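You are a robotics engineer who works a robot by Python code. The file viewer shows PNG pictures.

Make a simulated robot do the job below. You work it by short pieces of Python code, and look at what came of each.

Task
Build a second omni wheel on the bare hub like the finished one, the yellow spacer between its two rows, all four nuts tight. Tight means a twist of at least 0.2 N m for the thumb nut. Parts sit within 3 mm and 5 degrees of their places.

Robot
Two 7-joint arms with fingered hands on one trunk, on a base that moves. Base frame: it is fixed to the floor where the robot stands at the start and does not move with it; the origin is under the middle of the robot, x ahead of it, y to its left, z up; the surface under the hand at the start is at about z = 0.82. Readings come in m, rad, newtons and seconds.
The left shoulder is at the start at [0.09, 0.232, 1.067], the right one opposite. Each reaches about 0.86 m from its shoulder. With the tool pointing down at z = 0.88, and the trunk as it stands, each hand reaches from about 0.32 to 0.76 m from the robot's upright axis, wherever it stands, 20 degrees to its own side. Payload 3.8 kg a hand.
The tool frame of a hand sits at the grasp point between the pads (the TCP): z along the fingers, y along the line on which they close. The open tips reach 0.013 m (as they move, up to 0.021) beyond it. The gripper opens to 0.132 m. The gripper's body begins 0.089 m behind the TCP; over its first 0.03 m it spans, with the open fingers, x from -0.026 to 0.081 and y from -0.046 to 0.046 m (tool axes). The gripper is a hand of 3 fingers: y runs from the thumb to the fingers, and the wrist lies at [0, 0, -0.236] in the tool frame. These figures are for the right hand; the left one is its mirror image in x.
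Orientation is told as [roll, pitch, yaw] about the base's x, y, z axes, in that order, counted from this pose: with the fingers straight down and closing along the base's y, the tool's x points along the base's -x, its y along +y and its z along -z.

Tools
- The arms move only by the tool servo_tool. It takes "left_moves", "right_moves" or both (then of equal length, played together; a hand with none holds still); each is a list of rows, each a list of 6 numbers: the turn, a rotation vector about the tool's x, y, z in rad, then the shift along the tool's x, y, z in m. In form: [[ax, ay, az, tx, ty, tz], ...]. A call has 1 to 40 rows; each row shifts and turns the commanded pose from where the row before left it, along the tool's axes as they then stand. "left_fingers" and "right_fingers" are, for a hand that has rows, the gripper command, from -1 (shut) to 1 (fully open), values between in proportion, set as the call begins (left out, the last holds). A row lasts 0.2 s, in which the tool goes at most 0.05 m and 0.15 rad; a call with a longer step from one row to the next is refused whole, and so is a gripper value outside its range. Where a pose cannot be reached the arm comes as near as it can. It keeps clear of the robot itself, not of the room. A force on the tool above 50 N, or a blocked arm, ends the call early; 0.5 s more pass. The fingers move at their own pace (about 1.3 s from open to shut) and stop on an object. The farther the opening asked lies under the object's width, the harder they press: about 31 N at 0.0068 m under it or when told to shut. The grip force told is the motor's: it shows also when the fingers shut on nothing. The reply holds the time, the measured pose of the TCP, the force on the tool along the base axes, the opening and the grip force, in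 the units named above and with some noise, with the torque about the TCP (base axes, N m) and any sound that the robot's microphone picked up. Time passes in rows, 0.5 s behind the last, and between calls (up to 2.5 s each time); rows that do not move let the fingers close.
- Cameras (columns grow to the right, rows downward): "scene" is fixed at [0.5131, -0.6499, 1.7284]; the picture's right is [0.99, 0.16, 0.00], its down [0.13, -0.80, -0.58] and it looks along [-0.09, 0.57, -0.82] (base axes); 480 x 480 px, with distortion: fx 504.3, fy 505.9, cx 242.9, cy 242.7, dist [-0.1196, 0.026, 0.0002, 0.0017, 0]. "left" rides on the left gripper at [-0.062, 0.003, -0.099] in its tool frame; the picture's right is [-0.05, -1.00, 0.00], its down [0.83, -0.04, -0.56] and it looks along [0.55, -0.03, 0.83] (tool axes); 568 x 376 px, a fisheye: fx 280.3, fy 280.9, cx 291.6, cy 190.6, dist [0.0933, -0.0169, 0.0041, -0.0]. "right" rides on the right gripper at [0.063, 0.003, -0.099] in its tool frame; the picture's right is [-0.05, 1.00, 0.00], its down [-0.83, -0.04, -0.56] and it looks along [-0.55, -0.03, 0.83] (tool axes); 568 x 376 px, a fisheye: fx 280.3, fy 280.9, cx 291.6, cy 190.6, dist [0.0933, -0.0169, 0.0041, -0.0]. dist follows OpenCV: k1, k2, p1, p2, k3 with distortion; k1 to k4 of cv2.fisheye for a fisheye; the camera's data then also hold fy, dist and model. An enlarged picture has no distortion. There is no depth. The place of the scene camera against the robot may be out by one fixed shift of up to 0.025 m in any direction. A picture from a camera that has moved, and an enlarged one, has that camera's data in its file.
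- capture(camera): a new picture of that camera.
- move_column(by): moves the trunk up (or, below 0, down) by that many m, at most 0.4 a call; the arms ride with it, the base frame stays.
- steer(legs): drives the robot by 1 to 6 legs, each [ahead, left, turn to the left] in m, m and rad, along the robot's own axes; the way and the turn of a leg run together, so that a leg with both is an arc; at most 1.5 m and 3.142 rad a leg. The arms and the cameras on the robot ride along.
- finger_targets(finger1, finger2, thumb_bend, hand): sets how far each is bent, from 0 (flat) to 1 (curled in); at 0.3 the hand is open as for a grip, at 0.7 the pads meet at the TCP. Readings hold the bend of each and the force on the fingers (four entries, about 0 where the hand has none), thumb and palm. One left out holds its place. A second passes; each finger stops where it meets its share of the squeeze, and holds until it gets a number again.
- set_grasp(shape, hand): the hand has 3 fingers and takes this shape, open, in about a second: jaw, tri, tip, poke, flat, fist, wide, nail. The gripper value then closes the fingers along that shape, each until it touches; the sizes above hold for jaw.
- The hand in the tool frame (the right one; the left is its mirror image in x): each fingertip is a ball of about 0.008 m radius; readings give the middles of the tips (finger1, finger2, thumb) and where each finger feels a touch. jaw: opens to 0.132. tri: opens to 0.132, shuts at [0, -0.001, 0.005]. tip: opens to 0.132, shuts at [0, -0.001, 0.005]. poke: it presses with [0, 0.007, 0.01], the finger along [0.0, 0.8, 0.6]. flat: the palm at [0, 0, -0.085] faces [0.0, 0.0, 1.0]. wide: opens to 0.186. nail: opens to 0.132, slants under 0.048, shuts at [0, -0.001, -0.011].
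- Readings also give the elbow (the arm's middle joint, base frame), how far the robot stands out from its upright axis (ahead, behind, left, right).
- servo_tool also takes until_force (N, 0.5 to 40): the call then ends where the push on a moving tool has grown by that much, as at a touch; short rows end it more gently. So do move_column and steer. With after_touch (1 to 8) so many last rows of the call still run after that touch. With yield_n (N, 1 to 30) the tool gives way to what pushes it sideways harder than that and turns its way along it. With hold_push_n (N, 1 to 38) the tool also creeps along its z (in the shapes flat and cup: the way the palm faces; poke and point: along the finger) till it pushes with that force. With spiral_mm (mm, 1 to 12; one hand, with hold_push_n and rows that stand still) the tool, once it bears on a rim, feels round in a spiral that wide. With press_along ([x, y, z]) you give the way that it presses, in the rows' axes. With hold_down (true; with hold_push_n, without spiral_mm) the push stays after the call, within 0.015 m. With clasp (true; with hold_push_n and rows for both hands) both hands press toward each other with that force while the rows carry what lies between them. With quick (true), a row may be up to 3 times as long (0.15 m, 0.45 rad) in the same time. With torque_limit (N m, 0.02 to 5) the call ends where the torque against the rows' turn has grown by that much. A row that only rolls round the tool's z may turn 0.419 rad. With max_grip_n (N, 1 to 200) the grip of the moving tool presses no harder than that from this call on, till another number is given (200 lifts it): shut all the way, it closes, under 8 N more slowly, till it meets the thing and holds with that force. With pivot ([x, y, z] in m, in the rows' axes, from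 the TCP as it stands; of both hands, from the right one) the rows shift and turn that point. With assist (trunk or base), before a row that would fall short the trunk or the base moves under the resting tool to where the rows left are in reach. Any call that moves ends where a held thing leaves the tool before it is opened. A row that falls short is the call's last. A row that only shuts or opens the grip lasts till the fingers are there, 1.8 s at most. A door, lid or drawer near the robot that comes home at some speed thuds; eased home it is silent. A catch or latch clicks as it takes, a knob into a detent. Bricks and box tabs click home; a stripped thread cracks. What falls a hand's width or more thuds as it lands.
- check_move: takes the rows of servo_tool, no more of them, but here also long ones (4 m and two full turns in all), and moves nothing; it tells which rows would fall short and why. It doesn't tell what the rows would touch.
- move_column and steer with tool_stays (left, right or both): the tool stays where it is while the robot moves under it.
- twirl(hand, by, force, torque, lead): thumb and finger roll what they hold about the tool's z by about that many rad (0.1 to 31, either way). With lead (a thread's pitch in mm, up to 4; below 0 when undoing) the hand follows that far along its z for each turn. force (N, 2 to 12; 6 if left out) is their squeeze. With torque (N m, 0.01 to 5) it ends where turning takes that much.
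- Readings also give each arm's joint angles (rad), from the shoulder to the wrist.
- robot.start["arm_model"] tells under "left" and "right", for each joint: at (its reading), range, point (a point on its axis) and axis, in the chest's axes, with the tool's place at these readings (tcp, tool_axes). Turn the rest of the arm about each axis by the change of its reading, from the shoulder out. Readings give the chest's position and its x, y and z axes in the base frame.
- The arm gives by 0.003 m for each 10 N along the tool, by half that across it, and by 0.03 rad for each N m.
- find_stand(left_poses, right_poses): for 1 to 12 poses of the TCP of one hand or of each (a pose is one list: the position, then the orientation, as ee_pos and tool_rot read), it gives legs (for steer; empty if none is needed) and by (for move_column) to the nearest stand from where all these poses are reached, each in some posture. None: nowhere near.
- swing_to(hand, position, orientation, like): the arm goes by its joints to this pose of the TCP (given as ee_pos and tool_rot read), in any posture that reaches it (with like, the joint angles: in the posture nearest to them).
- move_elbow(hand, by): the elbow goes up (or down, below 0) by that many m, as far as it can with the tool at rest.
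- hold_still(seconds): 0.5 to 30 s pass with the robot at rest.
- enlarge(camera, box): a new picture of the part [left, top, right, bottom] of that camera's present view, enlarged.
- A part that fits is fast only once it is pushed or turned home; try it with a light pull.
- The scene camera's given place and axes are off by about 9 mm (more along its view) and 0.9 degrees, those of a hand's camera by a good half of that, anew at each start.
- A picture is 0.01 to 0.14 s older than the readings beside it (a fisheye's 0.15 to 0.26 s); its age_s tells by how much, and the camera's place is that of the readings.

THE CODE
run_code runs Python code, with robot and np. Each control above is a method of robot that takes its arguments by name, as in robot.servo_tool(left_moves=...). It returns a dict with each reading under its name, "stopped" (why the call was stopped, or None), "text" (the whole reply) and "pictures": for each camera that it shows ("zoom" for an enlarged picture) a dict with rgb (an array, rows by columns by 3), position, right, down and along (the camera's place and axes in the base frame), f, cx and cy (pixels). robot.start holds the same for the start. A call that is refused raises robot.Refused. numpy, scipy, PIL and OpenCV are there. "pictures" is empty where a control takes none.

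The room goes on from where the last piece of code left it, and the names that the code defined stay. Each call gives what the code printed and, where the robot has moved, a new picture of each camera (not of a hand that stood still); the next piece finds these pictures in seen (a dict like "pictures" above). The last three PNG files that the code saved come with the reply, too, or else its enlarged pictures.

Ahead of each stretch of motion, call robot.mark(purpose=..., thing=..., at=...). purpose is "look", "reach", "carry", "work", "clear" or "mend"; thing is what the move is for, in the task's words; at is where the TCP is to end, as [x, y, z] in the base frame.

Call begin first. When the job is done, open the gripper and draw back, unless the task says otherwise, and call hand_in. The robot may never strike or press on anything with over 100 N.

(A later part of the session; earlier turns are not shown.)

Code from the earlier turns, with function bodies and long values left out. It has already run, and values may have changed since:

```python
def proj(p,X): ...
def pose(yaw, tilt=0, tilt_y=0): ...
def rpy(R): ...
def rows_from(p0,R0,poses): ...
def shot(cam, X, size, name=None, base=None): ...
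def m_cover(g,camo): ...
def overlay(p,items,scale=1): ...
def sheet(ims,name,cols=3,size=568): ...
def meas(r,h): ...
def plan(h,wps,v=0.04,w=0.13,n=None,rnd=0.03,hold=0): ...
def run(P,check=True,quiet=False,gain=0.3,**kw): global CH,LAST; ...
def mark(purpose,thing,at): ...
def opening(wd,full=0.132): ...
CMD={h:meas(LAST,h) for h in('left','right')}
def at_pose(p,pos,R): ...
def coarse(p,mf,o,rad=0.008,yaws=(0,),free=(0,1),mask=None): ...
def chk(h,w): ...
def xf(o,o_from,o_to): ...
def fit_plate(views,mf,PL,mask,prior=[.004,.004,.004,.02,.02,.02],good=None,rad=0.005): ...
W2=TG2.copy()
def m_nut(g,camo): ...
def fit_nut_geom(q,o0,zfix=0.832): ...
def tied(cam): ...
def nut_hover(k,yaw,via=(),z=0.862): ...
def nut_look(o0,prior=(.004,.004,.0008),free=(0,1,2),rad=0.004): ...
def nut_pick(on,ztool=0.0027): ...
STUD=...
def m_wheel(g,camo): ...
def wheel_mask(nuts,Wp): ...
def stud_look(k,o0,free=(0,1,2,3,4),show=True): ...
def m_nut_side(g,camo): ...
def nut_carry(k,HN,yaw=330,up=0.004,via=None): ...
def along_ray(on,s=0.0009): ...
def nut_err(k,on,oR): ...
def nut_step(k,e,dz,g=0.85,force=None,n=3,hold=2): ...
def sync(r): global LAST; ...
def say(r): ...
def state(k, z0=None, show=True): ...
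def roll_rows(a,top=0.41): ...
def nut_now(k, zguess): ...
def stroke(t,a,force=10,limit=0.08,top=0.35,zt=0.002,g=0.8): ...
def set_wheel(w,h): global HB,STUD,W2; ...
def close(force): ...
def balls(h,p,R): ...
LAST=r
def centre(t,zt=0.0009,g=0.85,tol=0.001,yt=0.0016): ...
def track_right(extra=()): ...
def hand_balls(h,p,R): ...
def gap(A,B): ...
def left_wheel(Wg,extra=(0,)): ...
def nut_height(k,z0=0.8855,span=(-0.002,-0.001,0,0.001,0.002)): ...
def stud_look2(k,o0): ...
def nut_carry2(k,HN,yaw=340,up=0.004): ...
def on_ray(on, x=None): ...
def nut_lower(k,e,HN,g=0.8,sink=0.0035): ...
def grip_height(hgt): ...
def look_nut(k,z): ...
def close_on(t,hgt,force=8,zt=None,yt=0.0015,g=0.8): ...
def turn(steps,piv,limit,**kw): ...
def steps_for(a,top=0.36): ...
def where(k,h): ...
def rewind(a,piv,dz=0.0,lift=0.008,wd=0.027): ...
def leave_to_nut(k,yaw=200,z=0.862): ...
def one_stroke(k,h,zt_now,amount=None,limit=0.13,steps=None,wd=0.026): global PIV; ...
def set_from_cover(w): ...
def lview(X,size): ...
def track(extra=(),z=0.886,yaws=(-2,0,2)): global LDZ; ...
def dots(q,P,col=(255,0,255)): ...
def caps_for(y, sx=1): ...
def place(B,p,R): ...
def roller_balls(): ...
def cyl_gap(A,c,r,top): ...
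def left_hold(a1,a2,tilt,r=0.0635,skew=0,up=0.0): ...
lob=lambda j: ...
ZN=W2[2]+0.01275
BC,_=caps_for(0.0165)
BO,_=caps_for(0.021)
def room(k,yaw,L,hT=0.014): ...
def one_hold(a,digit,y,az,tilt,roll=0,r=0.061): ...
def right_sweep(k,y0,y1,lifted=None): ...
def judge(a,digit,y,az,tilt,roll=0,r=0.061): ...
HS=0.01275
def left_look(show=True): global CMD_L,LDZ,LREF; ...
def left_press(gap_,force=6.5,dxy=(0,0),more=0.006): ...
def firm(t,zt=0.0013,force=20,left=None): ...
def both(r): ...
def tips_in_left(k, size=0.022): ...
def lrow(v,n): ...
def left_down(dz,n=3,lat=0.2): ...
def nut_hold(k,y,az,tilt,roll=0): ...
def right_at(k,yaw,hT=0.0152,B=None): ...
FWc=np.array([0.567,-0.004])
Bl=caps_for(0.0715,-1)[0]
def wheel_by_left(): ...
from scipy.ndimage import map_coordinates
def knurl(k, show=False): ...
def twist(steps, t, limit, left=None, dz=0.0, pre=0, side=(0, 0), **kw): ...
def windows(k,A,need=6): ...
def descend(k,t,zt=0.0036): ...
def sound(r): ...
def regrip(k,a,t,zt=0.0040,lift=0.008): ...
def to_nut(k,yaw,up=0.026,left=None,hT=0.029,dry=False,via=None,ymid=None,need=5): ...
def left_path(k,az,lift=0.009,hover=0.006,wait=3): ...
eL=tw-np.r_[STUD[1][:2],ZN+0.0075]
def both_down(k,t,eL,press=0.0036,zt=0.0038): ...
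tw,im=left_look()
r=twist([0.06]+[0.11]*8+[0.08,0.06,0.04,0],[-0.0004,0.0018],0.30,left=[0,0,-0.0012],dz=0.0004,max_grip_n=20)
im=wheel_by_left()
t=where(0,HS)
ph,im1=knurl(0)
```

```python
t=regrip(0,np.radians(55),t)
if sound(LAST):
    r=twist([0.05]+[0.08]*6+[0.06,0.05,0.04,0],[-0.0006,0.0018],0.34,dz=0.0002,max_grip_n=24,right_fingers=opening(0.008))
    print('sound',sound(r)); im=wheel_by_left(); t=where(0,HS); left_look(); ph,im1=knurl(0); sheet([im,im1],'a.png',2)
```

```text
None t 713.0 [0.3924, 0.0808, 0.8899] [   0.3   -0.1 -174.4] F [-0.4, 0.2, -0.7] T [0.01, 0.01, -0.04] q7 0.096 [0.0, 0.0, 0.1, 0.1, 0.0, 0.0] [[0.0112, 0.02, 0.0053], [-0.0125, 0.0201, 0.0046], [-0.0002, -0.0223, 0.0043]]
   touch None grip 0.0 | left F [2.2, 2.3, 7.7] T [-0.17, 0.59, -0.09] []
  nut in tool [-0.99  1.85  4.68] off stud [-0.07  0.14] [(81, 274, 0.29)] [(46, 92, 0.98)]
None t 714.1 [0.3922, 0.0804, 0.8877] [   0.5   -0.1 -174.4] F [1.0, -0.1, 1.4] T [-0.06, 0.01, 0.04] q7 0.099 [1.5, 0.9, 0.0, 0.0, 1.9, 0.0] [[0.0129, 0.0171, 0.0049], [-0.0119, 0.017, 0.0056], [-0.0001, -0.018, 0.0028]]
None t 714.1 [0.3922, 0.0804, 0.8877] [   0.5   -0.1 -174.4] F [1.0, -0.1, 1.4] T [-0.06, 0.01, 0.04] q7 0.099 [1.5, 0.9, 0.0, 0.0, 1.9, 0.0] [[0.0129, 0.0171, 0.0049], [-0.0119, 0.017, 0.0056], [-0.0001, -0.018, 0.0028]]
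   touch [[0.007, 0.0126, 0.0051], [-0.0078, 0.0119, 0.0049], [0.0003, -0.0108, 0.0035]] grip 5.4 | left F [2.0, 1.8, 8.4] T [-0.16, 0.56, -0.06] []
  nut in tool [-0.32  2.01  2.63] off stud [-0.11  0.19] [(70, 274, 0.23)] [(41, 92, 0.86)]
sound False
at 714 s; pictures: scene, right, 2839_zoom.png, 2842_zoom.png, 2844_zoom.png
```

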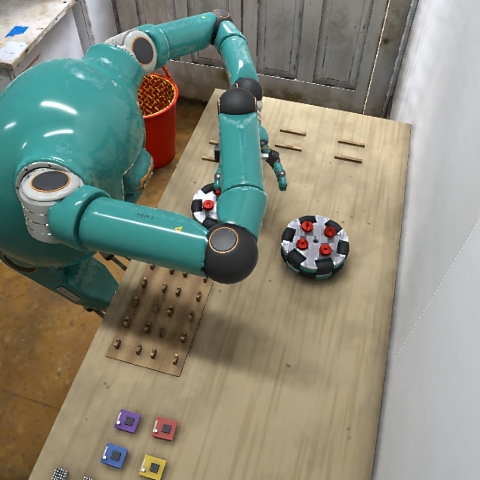

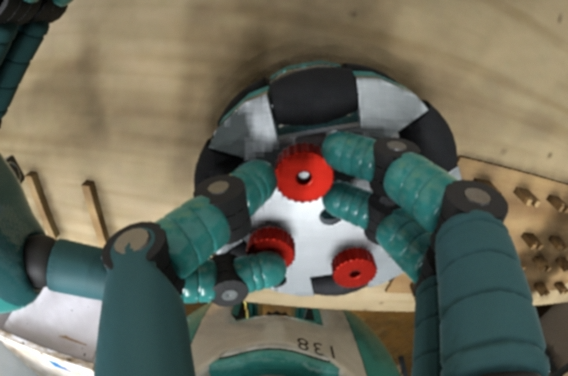

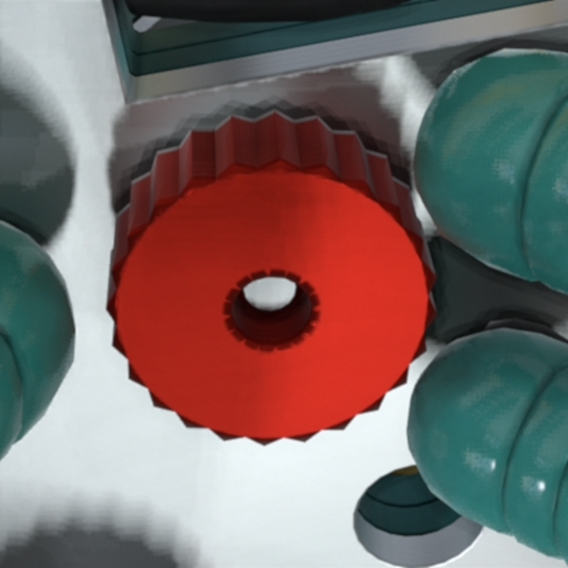

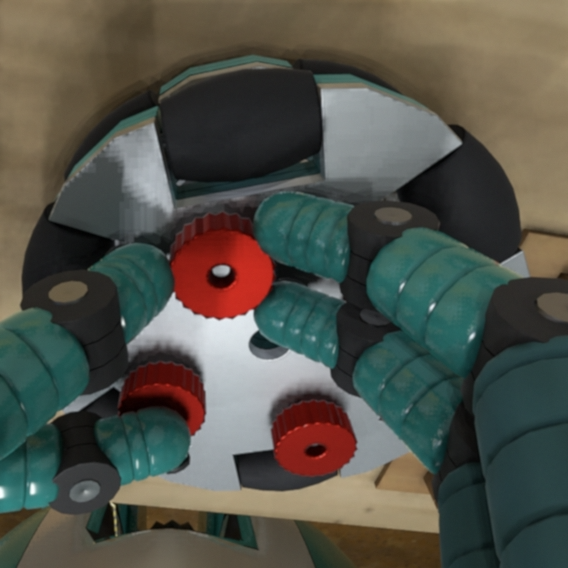

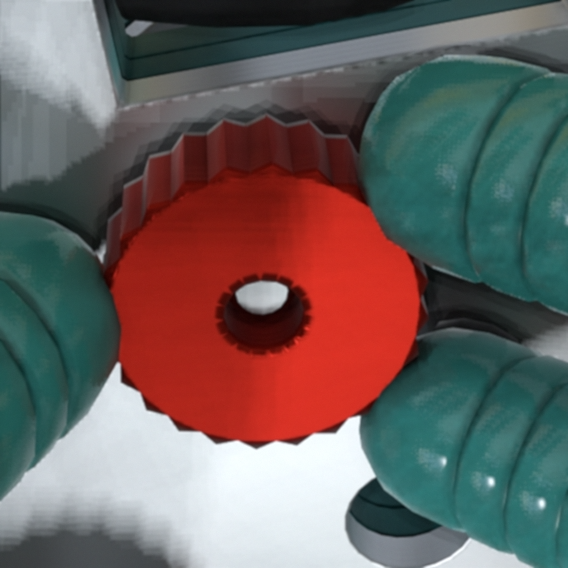

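```python
r=twist([0.05]+[0.08]*6+[0.06,0.05,0.04,0],[-0.0006,0.0018],0.34,pre=2,max_grip_n=24,right_fingers=opening(0.008))
print('sound',sound(r)); im=wheel_by_left(); t=where(0,HS); left_look(); ph,im1=knurl(0); sheet([im,im1],'a.png',2)
```

```text
stopped in row 13 (right hand): the torque grew by the amount asked; the commanded pose is now the measured one t 719.0 [0.3942, 0.0787, 0.8867] [  0.4   0.3 148.5] F [0.9, -1.6, -0.4] T [-0.02, 0.04, 0.24] q7 0.735 [14.1, 13.1, 0.1, 0.0, 20.5, 0.0] [[0.0125, 0.0126, 0.0039], [-0.0119, 0.017, 0.0056], [-0.0001, -0.0161, 0.003]]
   touch [[0.0065, 0.0104, 0.0038], [-0.0089, 0.012, 0.0053], [0.0002, -0.0099, 0.0029]] grip 23.8 | left F [0.5, 0.3, 1.7] T [-0.01, 0.06, -0.02] []
   turned 0.647 of 0.68
sound True
   left camera: wheel moved mm [-14.1 -19.6] deg -18.73 tilt [-0.42 -0.2 ] [(87, 274, 0.21)]
  nut in tool [-2.79  2.23  1.92] off stud [-0.17  0.41] [(106, 274, 0.32)] [(30, 92, 1.23)]
wheel seen off [-1.2  0.1 -0.8] [-0.48 -0.23  0.04] [(91, 274, 0.19)] | thumb r 34.1 angle 115.7 over cover 13.2
   knurl of nut 0 13.9 seen over 52 deg, strength 3.5
at 719 s; pictures: scene, right, a.png
```

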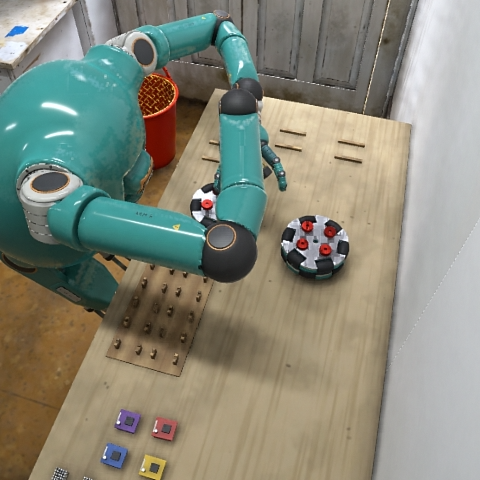

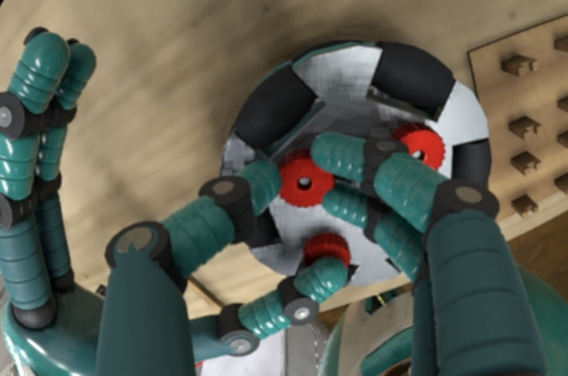

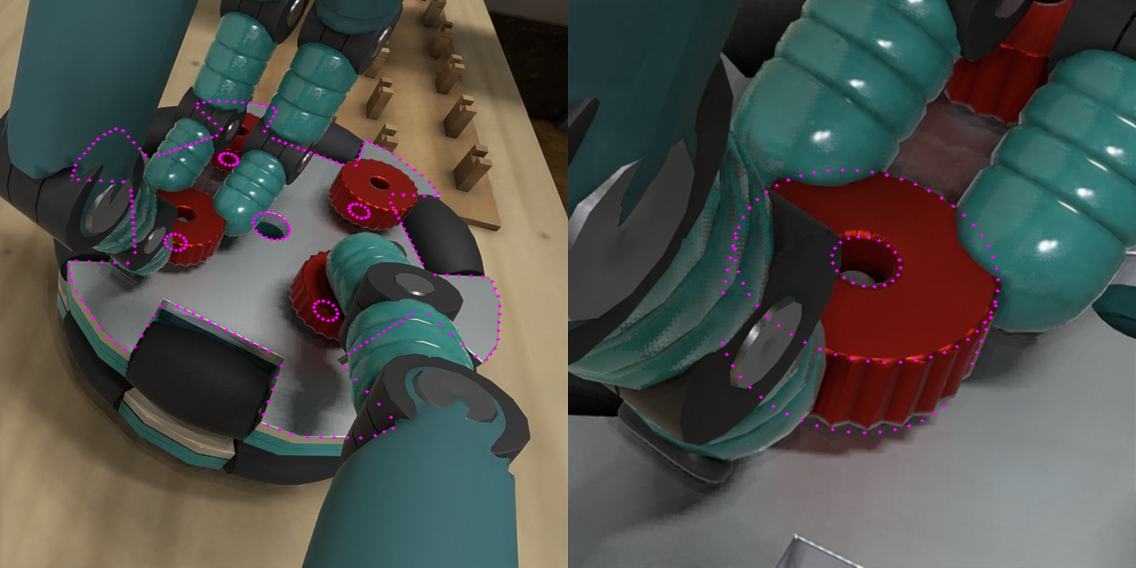

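```python
track_right(); wheel_by_left(); left_look(); RB=roller_balls()
for az in (88,94,100):
    p,R=nut_hold(0,0.0715,az,71); A=place(Bl,p,R); print(az,'finished',round(cyl_gap(A,FWc,0.073,0.8765).min()*1000),{int(y):round(gap(right_at(1,y,B=BC),A)*1000) for y in range(110,221,10)},chk('left',[(p+[0,0,0.006],R),(p,R)])[:30])
print('open, rollers',{int(y):round(gap(right_at(1,y),RB)*1000+1.5) for y in range(110,221,10)})
print('closed, rollers',{int(y):round(gap(right_at(1,y,B=BC),RB)*1000+1.5) for y in range(110,221,10)})
p,R=nut_hold(0,0.0715,92,71); A=place(Bl,p,R)
for k in (3,2):
    print('stud',k,'left',{int(y):round(gap(right_at(k,y),A)*1000) for y in range(40,361,20)}); print('    open, rollers',{int(y):round(gap(right_at(k,y),RB)*1000+1.5) for y in range(40,361,20)})
print(STUD,W2)
```

```text
wheel moved mm [-13.63 -19.69] deg -18.69 z -0.23 [-0.17 -0.3 ] [(104, 274, 0.27)]
   left camera: wheel moved mm [-14.1 -19.6] deg -18.71 tilt [-0.47 -0.22] [(87, 274, 0.22)]
wheel seen off [-0.4  0.2 -0.9] [-0.51 -0.22  0.01] [(92, 274, 0.18)] | thumb r 34.2 angle 115.5 over cover 13.3
88 finished 6 {110: -2, 120: -1, 130: 2, 140: 7, 150: 14, 160: 21, 170: 19, 180: 15, 190: 9, 200: 3, 210: -2, 220: -6} every row is in reach
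94 finished 20 {110: -4, 120: -3, 130: -1, 140: 4, 150: 11, 160: 17, 170: 19, 180: 15, 190: 9, 200: 3, 210: -2, 220: -6} every row is in reach
100 finished 34 {110: -6, 120: -4, 130: -3, 140: 1, 150: 6, 160: 12, 170: 17, 180: 15, 190: 9, 200: 3, 210: -2, 220: -6} every row is in reach
open, rollers {110: -1, 120: 1, 130: 4, 140: 5, 150: 5, 160: 5, 170: 8, 180: 7, 190: 4, 200: 3, 210: 2, 220: 1}
closed, rollers {110: 0, 120: 1, 130: 3, 140: 6, 150: 7, 160: 8, 170: 9, 180: 6, 190: 4, 200: 3, 210: 2, 220: 1}
stud 3 left {40: 9, 60: 21, 80: 29, 100: 24, 120: 13, 140: 3, 160: -2, 180: 1, 200: 9, 220: 20, 240: 29, 260: 22, 280: 12, 300: 0, 320: -8, 340: -5, 360: -8}
    open, rollers {40: 1, 60: 1, 80: 1, 100: 4, 120: 5, 140: 8, 160: 3, 180: 0, 200: -2, 220: -1, 240: 0, 260: -1, 280: -1, 300: 2, 320: 5, 340: 5, 360: 7}
stud 2 left {40: 47, 60: 36, 80: 25, 100: 17, 120: 14, 140: 18, 160: 29, 180: 40, 200: 45, 220: 37, 240: 24, 260: 13, 280: 9, 300: 12, 320: 9, 340: 16, 360: 28}
    open, rollers {40: -1, 60: -1, 80: -1, 100: -1, 120: -2, 140: -1, 160: 2, 180: 7, 200: 6, 220: 4, 240: 2, 260: 1, 280: 1, 300: 2, 320: 6, 340: 6, 360: 5}
{0: array([0.3905, 0.078 , 0.8813]), 1: array([0.345 , 0.0936, 0.8813]), 2: array([0.3294, 0.0481, 0.8813]), 3: array([0.3749, 0.0325, 0.8813])} [0.3602 0.0629 0.8721 0.     0.     1.238 ]
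at 719 s; pictures: scene, 2859_zoom.png, 2861_zoom.png, 2863_zoom.png
```

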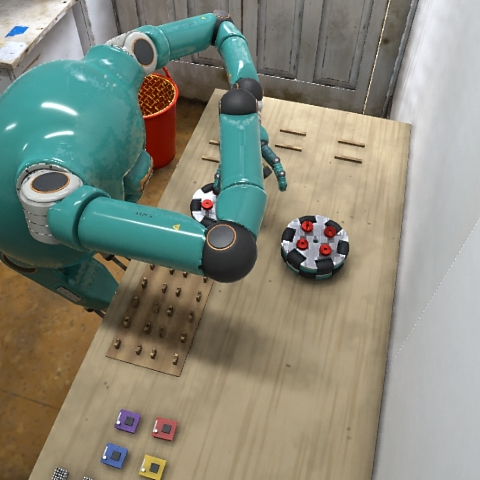

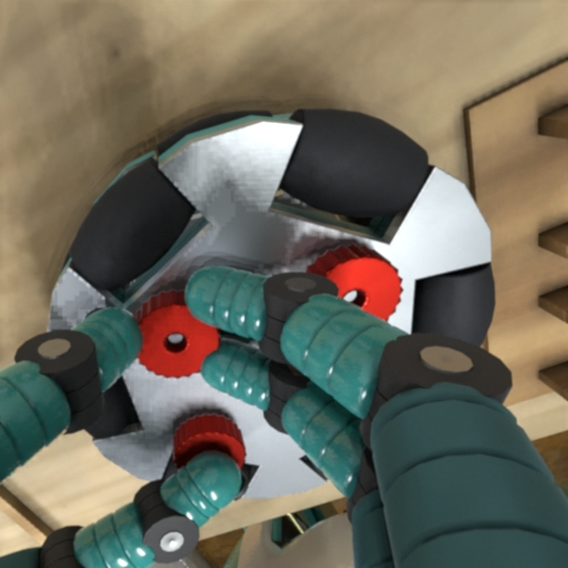

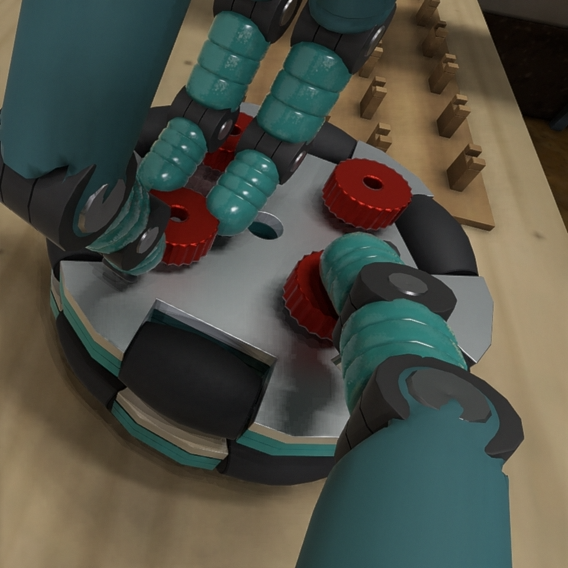

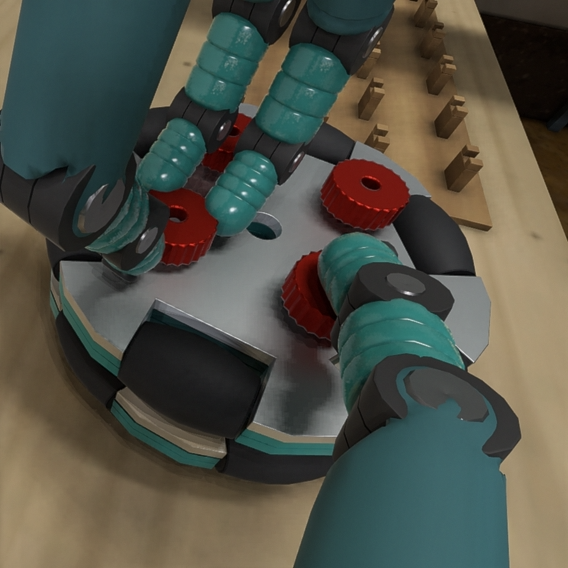

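```python
def swap(k,yaw,kh,az,via,dry=True,n1=5,n2=3,n3=5,up=0.028):
    p,R=CMD['right']; y0=np.degrees(rpy(R)[2])%360; Rg=pose(yaw); tg=np.r_[STUD[k][:2],W2[2]+0.029]-Rg@[0,0.0018,0]; z=p[2]+up
    ps=[(p,R)]+plan('right',[(p+[0,0,up],R)]+[(np.r_[v,z+0.004],pose(y0+(yaw-y0)*(j+1)/(len(via)+1))) for j,v in enumerate(via)]+[(np.r_[tg[:2],z],Rg),(tg,Rg)],n=n1+n2+n3,rnd=0.015,hold=2)
    lp=left_path(kh,az,lift=0.010,wait=n1-1)(n1+n2+3); lp=lp+[lp[-1]]*(len(ps)-len(lp)); P={'right':ps,'left':lp}; Ls=[place(Bl,*q_) for q_ in lp]
    g=[round(gap(place(BO,*q_),L_)*1000) for q_,L_ in zip(ps,Ls)]; print('to the left hand',g)
    print('to the nuts',[round(min(cyl_gap(place(BO,*q_),STUD[j],0.012,ZN).min() for j in range(4))*1000) for q_ in ps])
    print('left to the nuts',[round(min(cyl_gap(L_,STUD[j],0.012,ZN).min() for j in range(4))*1000) for L_ in Ls],'to the finished wheel',round(min(cyl_gap(L_,FWc,0.073,0.8765).min() for L_ in Ls)*1000))
    if dry or min(g)<5: print('not run;',robot.check_move(**{h+'_moves':rows_from(*CMD[h],v) for h,v in P.items()})['text'].split('\n')[0]); return
    mark('reach','thumb nut',tg-[0,0,0.0138]); r=run(P,quiet=True,right_fingers=opening(0.026),max_grip_n=8); sync(r); CMD['left']=meas(r,'left'); both(r); return r
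swap(1,186,0,94,[(0.385,0.030),(0.335,0.035)])
swap(1,186,0,94,[(0.38,0.025),(0.33,0.03)],n1=5,n2=3,n3=6)
```

```text
to the left hand [24, 22, 26, 38, 43, 34, 16, 18, 32, 35, 32, 19, 13, 13, 13, 13]
to the nuts [0, 1, 15, 17, 18, 20, 22, 23, 22, 20, 18, 17, 13, 7, 7, 7]
left to the nuts [-1, -1, -1, -1, 6, 9, 10, 7, 6, 6, 6, 6, 6, 6, 6, 6] to the finished wheel 22
not run; every row is in reach
to the left hand [24, 22, 25, 36, 41, 33, 21, 22, 32, 41, 38, 32, 19, 13, 13, 13, 13]
to the nuts [0, 1, 13, 17, 18, 20, 22, 22, 22, 21, 20, 18, 16, 13, 7, 7, 7]
left to the nuts [-1, -1, -1, -1, 6, 9, 10, 7, 6, 6, 6, 6, 6, 6, 6, 6, 6] to the finished wheel 22
not run; every row is in reach
at 719 s; pictures: scene
```

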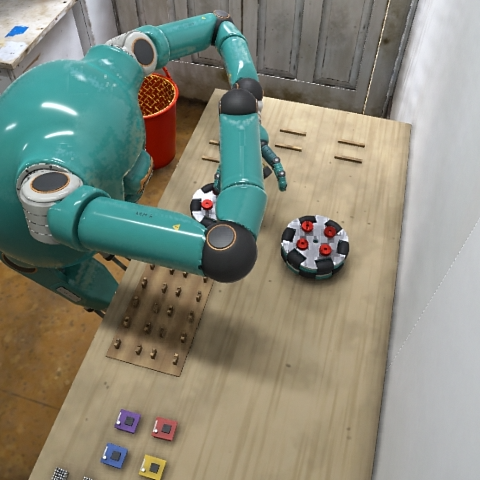

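```python
r=swap(1,186,0,94,[(0.38,0.025),(0.33,0.03)],n1=5,n2=3,n3=6,dry=False)
track_right(); t=where(1,HS); tw,im=left_look(); eL=tw-np.r_[STUD[0][:2],ZN+0.0075]; print('thumb - nut 0',np.round(eL*1000,1))
sheet([im],'a.png',1)
```

```text
to the left hand [24, 22, 25, 36, 41, 33, 21, 22, 32, 41, 38, 32, 19, 13, 13, 13, 13]
to the nuts [0, 1, 13, 17, 18, 20, 22, 22, 22, 21, 20, 18, 16, 13, 7, 7, 7]
left to the nuts [-1, -1, -1, -1, 6, 9, 10, 7, 6, 6, 6, 6, 6, 6, 6, 6, 6] to the finished wheel 22
None t 723.2 [0.3448, 0.0969, 0.9023] [  -0.1    0.3 -174.3] F [-0.6, 0.2, -0.1] T [-0.04, -0.02, 0.01] q7 0.276 [0.0, 0.0, 0.0, 0.0, 0.0, 0.0] [[0.0119, 0.0208, 0.0056], [-0.012, 0.021, 0.0055], [-0.0005, -0.0211, 0.0045]]
   touch None grip 0.2 | left F [0.0, 0.8, -0.5] T [0.02, 0.01, 0.04] []
wheel moved mm [-13.77 -19.18] deg -18.76 z 1.11 [ 0.06 -0.24] [(126, 274, 0.37)]
  nut in tool [-0.11  2.86 16.22] off stud [-0.21  0.29] [(125, 274, 0.38)] [(46, 92, 1.0)]
wheel seen off [ 0.6 -0.6 -0.8] [-0.16  0.07 -0.04] [(103, 274, 0.21)] | thumb r 32.6 angle 26.7 over cover 20.4
thumb - nut 0 [-1.1 -0.4  8.2]
at 723 s; pictures: scene, right, left, a.png
```

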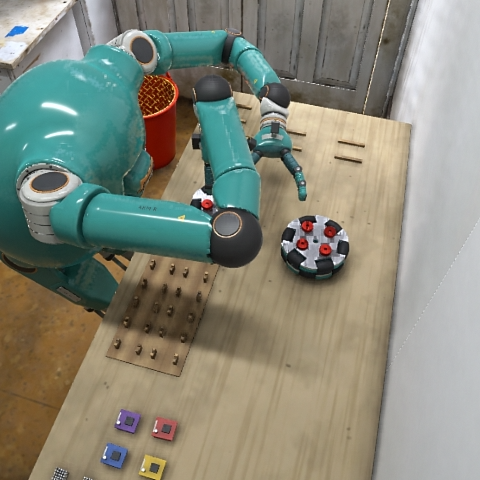

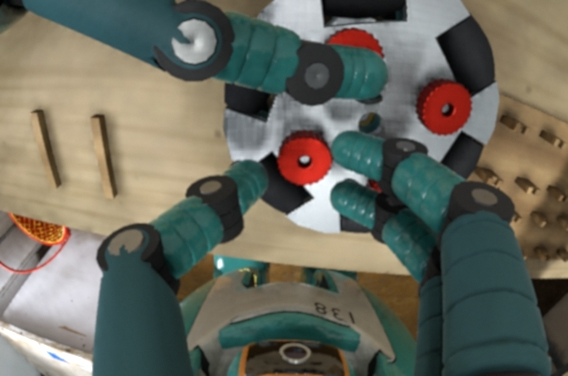

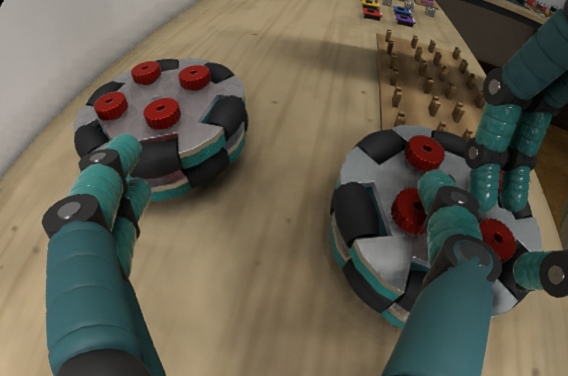

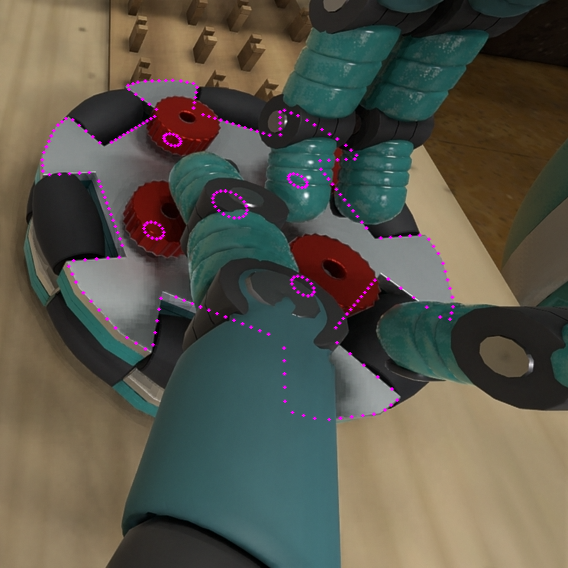

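```python
t=both_down(1,t,eL,press=0.005)
if abs(LAST['right_contact_force'][2])<3 and LAST['left_finger forces'][4]>3:
    r=close_on(t,HS,8,zt=0.0025); both(r); print('sound',sound(r)); t=where(1,HS)
tw,im=left_look(); A=place(Bl,*CMD['left']); print({int(y):round(gap(right_at(1,y,B=BC),A)*1000) for y in range(120,201,10)}); sheet([im],'a.png',1)
```

```text
None t 724.3 [0.3444, 0.095, 0.8878] [  -0.2    0.3 -174.4] F [-0.3, 0.5, 0.2] T [0.0, 0.01, -0.01] q7 0.276 [0.0, 0.0, 0.1, 0.1, 0.0, 0.0] [[0.0119, 0.0208, 0.0056], [-0.012, 0.021, 0.0055], [-0.0005, -0.0211, 0.0045]]
   touch None grip 0.2 | left F [1.0, 0.4, 8.5] T [-0.12, 0.69, -0.01] []
   left thumb 9.0
  nut in tool [-1.    1.49  4.24] off stud [-0.26  0.14] [(98, 274, 0.31)] [(44, 92, 1.07)]
None t 725.4 [0.3458, 0.0942, 0.8864] [  -0.2    0.3 -174.3] F [0.9, 0.6, 0.1] T [0.02, -0.03, 0.01] q7 0.276 [2.9, 2.4, 0.1, 0.0, 6.1, 0.0] [[0.0122, 0.0178, 0.0053], [-0.0118, 0.0157, 0.0055], [0.0004, -0.0178, 0.0038]]
None t 725.4 [0.3458, 0.0942, 0.8864] [  -0.2    0.3 -174.3] F [0.9, 0.6, 0.1] T [0.02, -0.03, 0.01] q7 0.276 [2.9, 2.4, 0.1, 0.0, 6.1, 0.0] [[0.0122, 0.0178, 0.0053], [-0.0118, 0.0157, 0.0055], [0.0004, -0.0178, 0.0038]]
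   touch [[0.009, 0.0106, 0.0052], [-0.0084, 0.0118, 0.005], [0.0005, -0.0095, 0.0042]] grip 7.8 | left F [0.1, 0.8, 8.2] T [-0.08, 0.65, -0.02] []
sound True
  nut in tool [-0.31  1.58  2.49] off stud [-0.26  0.1 ] [(91, 274, 0.29)] [(38, 92, 1.03)]
wheel seen off [-0.5 -0.2 -0.1] [-0.24 -0.13 -0.01] [(93, 274, 0.22)] | thumb r 34.6 angle 26.9 over cover 12.1
{120: -2, 130: 0, 140: 4, 150: 11, 160: 17, 170: 19, 180: 15, 190: 9, 200: 3}
at 725 s; pictures: scene, right, left, a.png
```

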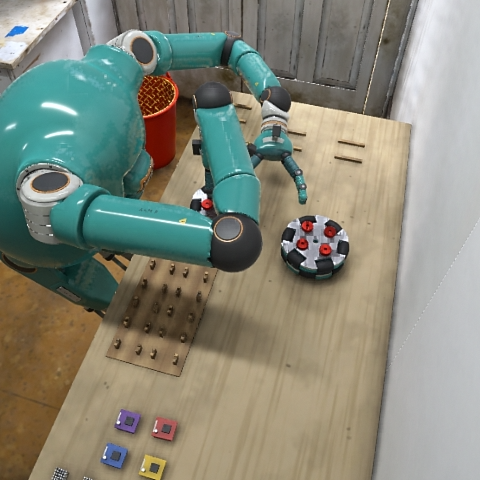

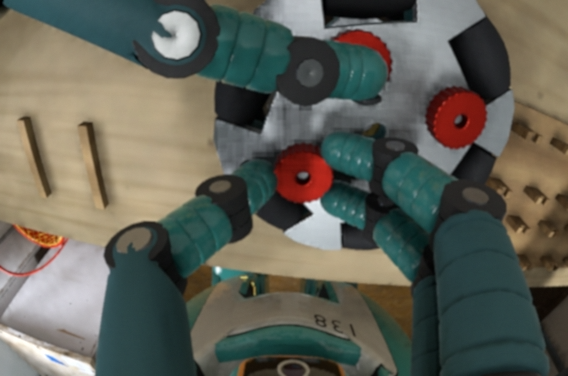

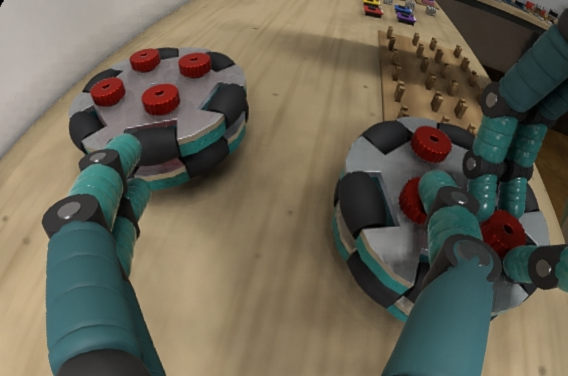

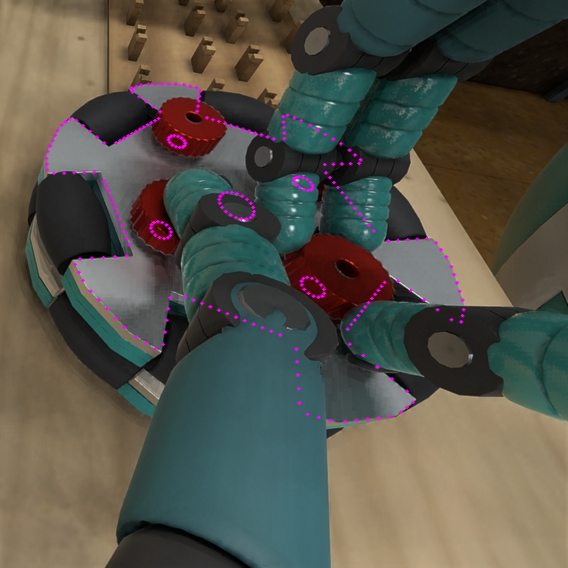

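```python
r=twist([0.07]+[0.12]*4+[0.1,0.06,0],[-0.0003,0.0017],0.36,pre=1,max_grip_n=20)
print('sound',sound(r)); im=wheel_by_left(); t=where(1,HS); print(round(gap(place(BC,*CMD['right']),place(Bl,*CMD['left']))*1000)); sheet([im],'a.png',1)
```

```text
None t 727.6 [0.3463, 0.0948, 0.8872] [  0.1   0.2 144.6] F [3.5, -0.4, -0.2] T [-0.01, 0.01, 0.05] q7 0.983 [10.1, 6.1, 0.0, 0.1, 17.0, 0.1] [[0.0113, 0.0157, 0.0053], [-0.0117, 0.0147, 0.0044], [-0.0004, -0.0156, 0.0042]]
   touch [[0.0092, 0.0107, 0.005], [-0.0083, 0.0107, 0.0049], [-0.0001, -0.0099, 0.0042]] grip 17.2 | left F [-0.1, 1.2, 8.7] T [-0.11, 0.69, -0.11] []
   turned 0.717 of 0.71
sound True
   left camera: wheel moved mm [-14.6 -19.4] deg -18.89 tilt [-0.08  0.15] [(94, 274, 0.26)]
  nut in tool [0.2  1.74 2.14] off stud [-0.07  0.57] [(99, 274, 0.32)] [(32, 92, 1.04)]
7
at 728 s; pictures: scene, right, a.png
```

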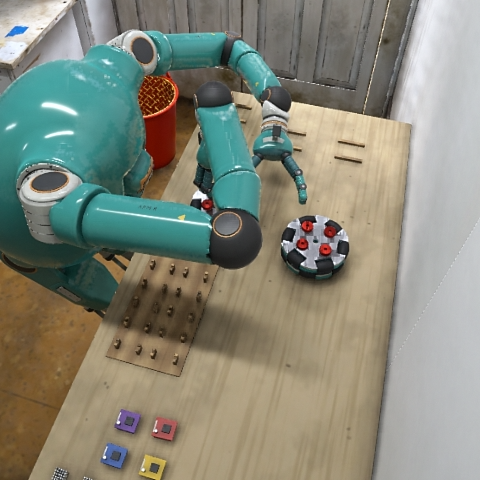

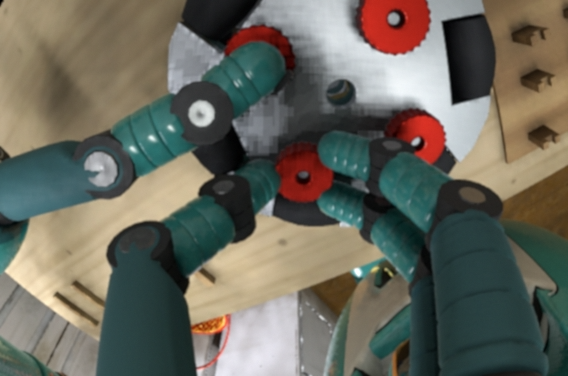

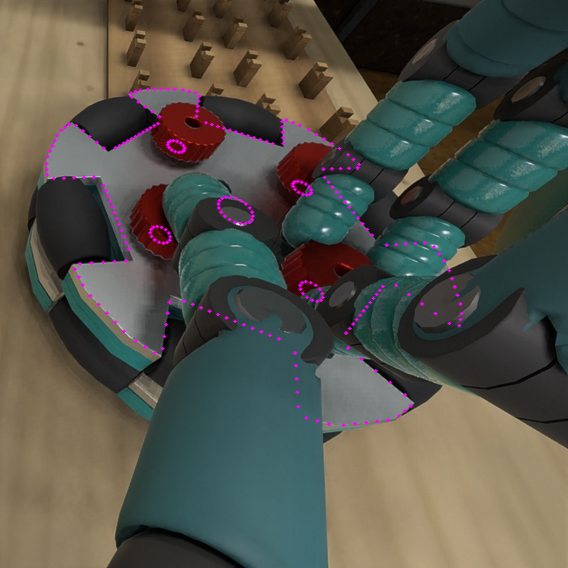

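```python
A=place(Bl,*CMD['left']); print([round(gap(right_at(1,y,hT=z),A)*1000) for y,z in ((145,0.015),(145,0.023),(165,0.023),(189,0.023),(189,0.015))])
def seated_grip(r):
    tp=np.array(r['right_fingertips']); return r.get('right_touch') is not None and abs(r['right_contact_force'][2])<4 and (tp[0,1]+tp[1,1])/2-tp[2,1]>0.0315
t=regrip(1,np.radians(44),t)
if seated_grip(LAST):
    r=twist([0.07]+[0.11]*5+[0.09,0.06,0],[-0.0004,0.0018],0.38,pre=2,max_grip_n=22,right_fingers=opening(0.008))
    print('sound',sound(r)); im=wheel_by_left(); t=where(1,HS); print(round(gap(place(BC,*CMD['right']),place(Bl,*CMD['left']))*1000)); sheet([im],'a.png',1)
```

```text
[7, 9, 19, 12, 11]
None t 730.2 [0.3452, 0.0945, 0.8893] [   0.     0.2 -171.3] F [0.1, -0.4, 0.2] T [-0.04, -0.01, 0.06] q7 0.225 [0.0, 0.1, 0.0, 0.0, 0.0, 0.0] [[0.0126, 0.0213, 0.0049], [-0.0117, 0.0209, 0.0047], [-0.0002, -0.0207, 0.0038]]
   touch None grip 0.1 | left F [0.7, 0.6, 10.0] T [-0.11, 0.69, -0.09] []
  nut in tool [0.52 1.39 3.26] off stud [-0.22  0.08] [(97, 274, 0.28)] [(37, 92, 1.32)]
None t 731.4 [0.3456, 0.0939, 0.8881] [   0.     0.3 -171.4] F [-0.9, 3.3, 0.7] T [0.02, -0.02, 0.03] q7 0.223 [2.8, 2.1, 0.1, 0.0, 7.4, 0.0] [[0.0121, 0.0173, 0.0049], [-0.0119, 0.016, 0.0037], [0.0, -0.018, 0.0032]]
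None t 731.4 [0.3456, 0.0939, 0.8881] [   0.     0.3 -171.4] F [-0.9, 3.3, 0.7] T [0.02, -0.02, 0.03] q7 0.223 [2.8, 2.1, 0.1, 0.0, 7.4, 0.0] [[0.0121, 0.0173, 0.0049], [-0.0119, 0.016, 0.0037], [0.0, -0.018, 0.0032]]
   touch [[0.0068, 0.0118, 0.0051], [-0.007, 0.0112, 0.0042], [-0.0001, -0.011, 0.004]] grip 8.2 | left F [-0.2, 0.5, 8.7] T [-0.12, 0.71, -0.03] []
  nut in tool [-0.11  1.33  3.1 ] off stud [-0.29  0.04] [(94, 274, 0.23)] [(31, 92, 1.26)]
sound True
None t 734.7 [0.3458, 0.0936, 0.8892] [ -0.1  -0.1 145.3] F [1.0, 2.5, -1.3] T [0.03, 0.0, 0.26] q7 0.963 [12.8, 9.8, 0.1, 0.1, 22.4, 0.1] [[0.0117, 0.0136, 0.0044], [-0.0122, 0.0157, 0.0045], [0.0001, -0.0164, 0.0044]]
   touch [[0.0089, 0.0105, 0.0047], [-0.0081, 0.0114, 0.005], [0.002, -0.0107, 0.0038]] grip 21.8 | left F [0.4, 2.3, 9.0] T [-0.08, 0.7, -0.05] []
   turned 0.756 of 0.77
sound True
   left camera: wheel moved mm [-14.6 -19.8] deg -18.66 tilt [-0.08  0.06] [(93, 274, 0.26)]
  nut in tool [-0.92  1.6   3.27] off stud [-0.1   0.55] [(112, 274, 0.38)] [(35, 92, 0.9)]
9
at 735 s; pictures: scene, a.png
```

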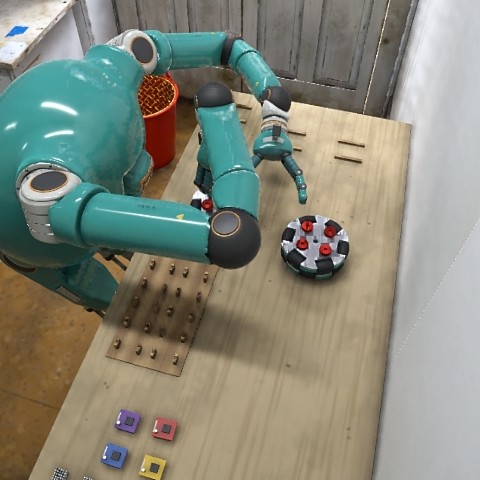

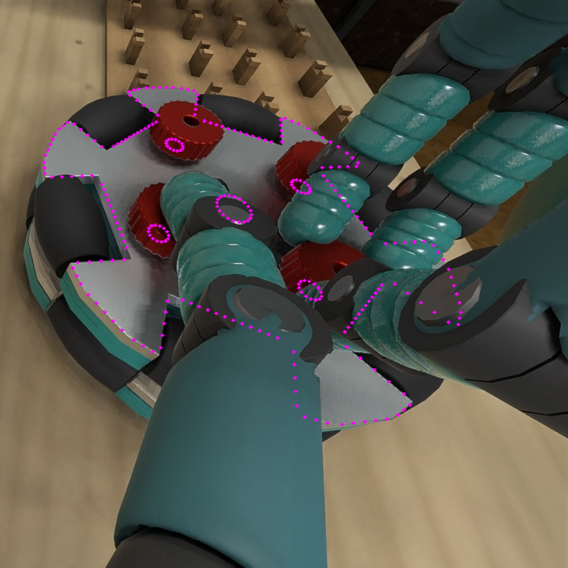

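```python
t=regrip(1,np.radians(33),t,zt=0.0036)
if seated_grip(LAST):
    left_look(); 
    r=twist([0.05]+[0.08]*4+[0.05,0.03,0],[-0.0006,0.0018],0.42,pre=2,max_grip_n=25,right_fingers=opening(0.008))
    print('sound',sound(r)); im=wheel_by_left(); t=where(1,HS); print(round(gap(place(BC,*CMD['right']),place(Bl,*CMD['left']))*1000)); sheet([im],'a.png',1)
```

```text
None t 737.5 [0.3467, 0.0945, 0.8884] [ -0.1   0.2 178.1] F [-0.2, 0.7, 0.3] T [0.01, -0.01, 0.0] q7 0.405 [0.0, 0.0, 0.0, 0.0, 0.0, 0.0] [[0.0121, 0.0214, 0.0041], [-0.0118, 0.0205, 0.0044], [-0.0003, -0.022, 0.0038]]
   touch None grip 0.1 | left F [0.5, 1.0, 7.9] T [-0.11, 0.65, -0.06] []
  nut in tool [-0.28  1.74  4.12] off stud [-0.13  0.19] [(103, 274, 0.41)] [(43, 92, 1.2)]
None t 738.6 [0.3452, 0.0951, 0.886] [  0.    0.2 178.1] F [-0.6, -0.2, -0.3] T [0.0, 0.0, -0.01] q7 0.407 [3.7, 3.0, 0.1, 0.1, 6.1, 0.0] [[0.012, 0.0174, 0.0052], [-0.0128, 0.0159, 0.0048], [-0.0006, -0.0173, 0.004]]
None t 738.6 [0.3452, 0.0951, 0.886] [  0.    0.2 178.1] F [-0.6, -0.2, -0.3] T [0.0, 0.0, -0.01] q7 0.407 [3.7, 3.0, 0.1, 0.1, 6.1, 0.0] [[0.012, 0.0174, 0.0052], [-0.0128, 0.0159, 0.0048], [-0.0006, -0.0173, 0.004]]
   touch [[0.0079, 0.0104, 0.0049], [-0.0078, 0.0113, 0.0051], [0.0001, -0.0098, 0.004]] grip 8.5 | left F [0.7, 1.4, 9.0] T [-0.1, 0.69, -0.14] []
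  nut in tool [-0.1   2.01  2.99] off stud [-0.23  0.16] [(101, 274, 0.38)] [(33, 92, 1.06)]
sound True
wheel seen off [-0.5  0.1 -0.8] [-0.17  0.13 -0.35] [(93, 274, 0.24)] | thumb r 34.6 angle 27.3 over cover 12.2
None t 741.9 [0.3462, 0.0941, 0.8879] [  0.1   0.2 152.5] F [3.2, 2.6, 0.3] T [0.01, 0.03, 0.17] q7 0.843 [17.7, 12.6, 0.0, 0.0, 25.3, 0.0] [[0.0123, 0.0135, 0.0037], [-0.0121, 0.0154, 0.0048], [-0.0004, -0.0162, 0.0038]]
   touch [[0.008, 0.0114, 0.0043], [-0.0078, 0.0121, 0.0032], [0.0001, -0.0104, 0.003]] grip 24.6 | left F [-0.8, 0.0, 9.1] T [-0.08, 0.7, -0.1] []
   turned 0.447 of 0.45
sound True
   left camera: wheel moved mm [-14.6 -20. ] deg -18.58 tilt [-0.11  0.12] [(97, 274, 0.21)]
  nut in tool [-0.61  2.17  2.06] off stud [-0.08  0.57] [(108, 274, 0.47)] [(30, 92, 1.03)]
12
at 742 s; pictures: scene, right, a.png
```

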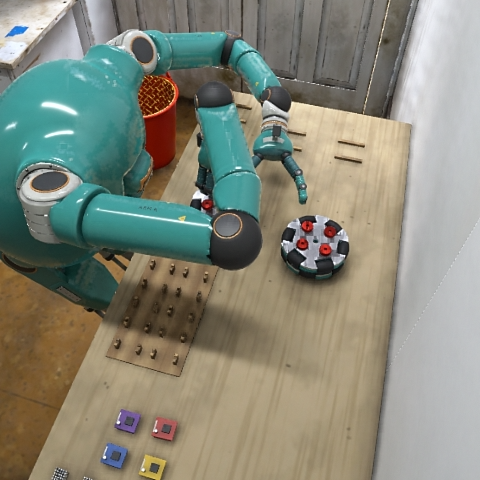

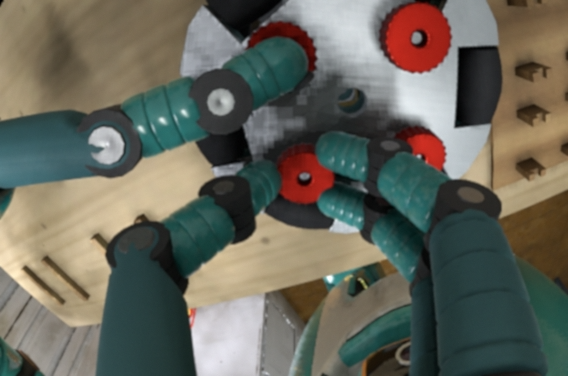

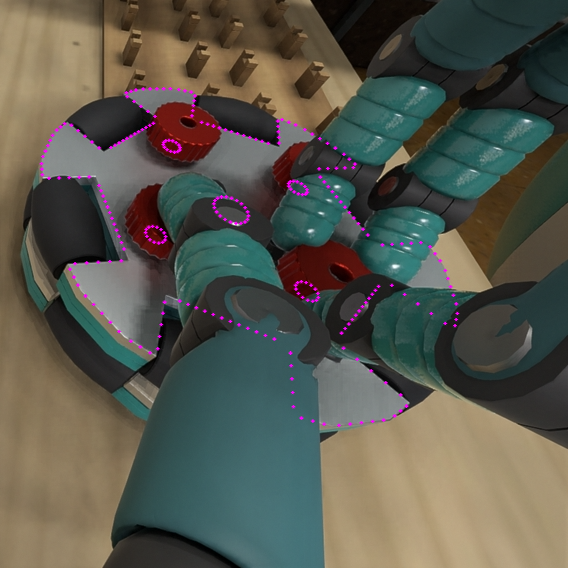

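```python
from scipy.ndimage import uniform_filter1d
def teeth(k,cam):
    # turn of nut k's teeth (degrees mod 15) from the far edge of its top: (in the base frame, against the wheel, against the right hand)
    nuts=[np.r_[STUD[j][:2],ZN,0,0,0] for j in range(4)]; mk=wheel_mask(nuts,W2); C=CMD[cam]
    q=at_pose(shot(cam,W2[:3],0.08),*C); oc,i=fit_plate([q],m_cover,coarse(q,m_cover,W2,0.004,(-3,-1.5,0,1.5,3),mask=mk),mk,prior=[.003]*3+[.005,.005,.06])
    c0=xf(nuts[k],W2,oc); c0[3:]=0; qn=at_pose(shot(cam,c0[:3],0.018),*C); g=qn['rgb'].astype(float); red=g[...,0]/(g.sum(2)+12)
    v=c0[:3]-qn['position']; a=np.arctan2(v[1],v[0])+np.radians(np.arange(-75,75.1,0.5)); rs=np.arange(0.0095,0.01451,0.00004)
    P=np.stack([c0[0]+np.outer(np.cos(a),rs),c0[1]+np.outer(np.sin(a),rs),np.full((len(a),len(rs)),c0[2])],-1); uv=proj(qn,P.reshape(-1,3))
    S_=map_coordinates(red,[uv[:,1],uv[:,0]],order=1).reshape(len(a),len(rs)); lum=map_coordinates(g[...,1]-g[...,0],[uv[:,1],uv[:,0]],order=1).reshape(len(a),len(rs))
    inn=S_[:,:12].mean(1); out=S_[:,-12:].mean(1); ok=(inn>0.55)&(out<0.42)&(lum[:,-25:].mean(1)<14)
    edge=rs[0]+np.clip((S_-out[:,None])/(inn-out+1e-6)[:,None],0,1).sum(1)*0.00004
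    ok&=uniform_filter1d(ok*1.0,9)>0.99
    if ok.sum()<50: print('   nut',k,cam,'not seen'); return None
    x=(a-a.mean())[ok]; A_=np.c_[np.cos(24*a[ok]),np.sin(24*a[ok]),x**0,x,x*x]; co=np.linalg.lstsq(A_,edge[ok],rcond=None)[0]
    ph=np.degrees(np.arctan2(co[1],co[0]))/24; out=(ph%15,(ph-np.degrees(oc[5]))%15,(ph-np.degrees(rpy(CMD['right'][1])[2]))%15)
    print('   nut',k,cam,'teeth: against wheel',round(out[1],1),'against hand',round(out[2],1) if cam=='right' else '-','arc',ok.sum()//2,'amp mm',round(np.hypot(*co[:2])*1000,2),'rms',round((A_@co-edge[ok]).std()*1000,3)); return out
PH={}
for k in range(4):
    for cam in ('right','left'): PH[k,cam]=teeth(k,cam)
sheet([overlay(at_pose(shot('right',np.r_[STUD[k][:2],ZN],0.018),*CMD['right']),[]) for k in (1,3)],'a.png',2); print(LAST['text'][-600:])
```

```text
nut 0 right not seen
   nut 0 left not seen
   nut 1 right teeth: against wheel 6.0 against hand 13.9 arc 75 amp mm 0.14 rms 0.022
   nut 1 left not seen
   nut 2 right teeth: against wheel 5.7 against hand 13.6 arc 51 amp mm 0.18 rms 0.032
   nut 2 left not seen
   nut 3 right teeth: against wheel 14.4 against hand 7.3 arc 150 amp mm 0.21 rms 0.034
   nut 3 left teeth: against wheel 13.5 against hand - arc 150 amp mm 0.08 rms 0.083
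0.0135, 0.0037], [-0.0121, 0.0154, 0.0048], [-0.0004, -0.0162, 0.0038]]
right_touch: [[0.008, 0.0114, 0.0043], [-0.0078, 0.0121, 0.0032], [0.0001, -0.0104, 0.003]]
right_joint angles: [2.073, 0.698, -1.147, 2.164, -1.405, 1.67, 0.843]
right_elbow: [0.4248, -0.1923, 1.0908]
right joints allow a turn about the tool's z of: [2.443, -3.84]
trunk travel left (down, up): [-0.352, 0.13]
robot x, y, heading: [0.0127, 0.0913, -0.003]
stands out: [0.531, 0.28, 0.546, 0.349]
chest position: [0.0602, 0.0928, 1.0516]
chest axes: [[0.8757, -0.003, -0.4828], [0.0032, 1.0, -0.0003], [0.4828, -0.0013, 0.8758]]
at 742 s; pictures: a.png
```

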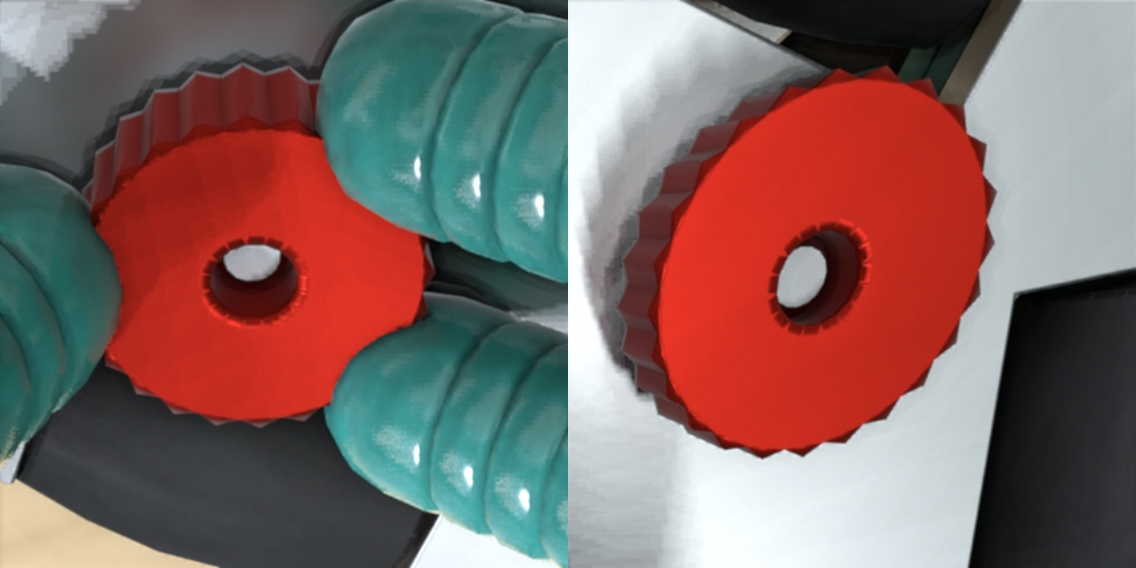

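```python
r=twist([0.055,0.055],[-0.0006,0.002],0.3)
teeth(1,'right'); teeth(3,'right'); print(round(gap(place(BC,*CMD['right']),place(Bl,*CMD['left']))*1000))
```

```text
None t 742.8 [0.3479, 0.0941, 0.8871] [ -0.1   0.3 145.9] F [3.7, 1.1, 0.2] T [-0.02, 0.02, 0.18] q7 0.958 [16.2, 13.3, 0.0, 0.1, 22.6, 0.0] [[0.0126, 0.0135, 0.0047], [-0.0121, 0.0158, 0.0036], [-0.0004, -0.0162, 0.0038]]
   touch [[0.0083, 0.0098, 0.0035], [-0.0082, 0.012, 0.0037], [-0.0011, -0.0101, 0.0033]] grip 25.1 | left F [0.2, 0.7, 9.2] T [-0.12, 0.7, -0.04] []
   turned 0.114 of 0.11
   nut 1 right teeth: against wheel 6.3 against hand 5.8 arc 82 amp mm 0.14 rms 0.021
   nut 3 right teeth: against wheel 14.0 against hand 13.5 arc 150 amp mm 0.24 rms 0.145
7
at 743 s; pictures: scene, right, 2981_zoom.png, 2983_zoom.png, 2985_zoom.png
```

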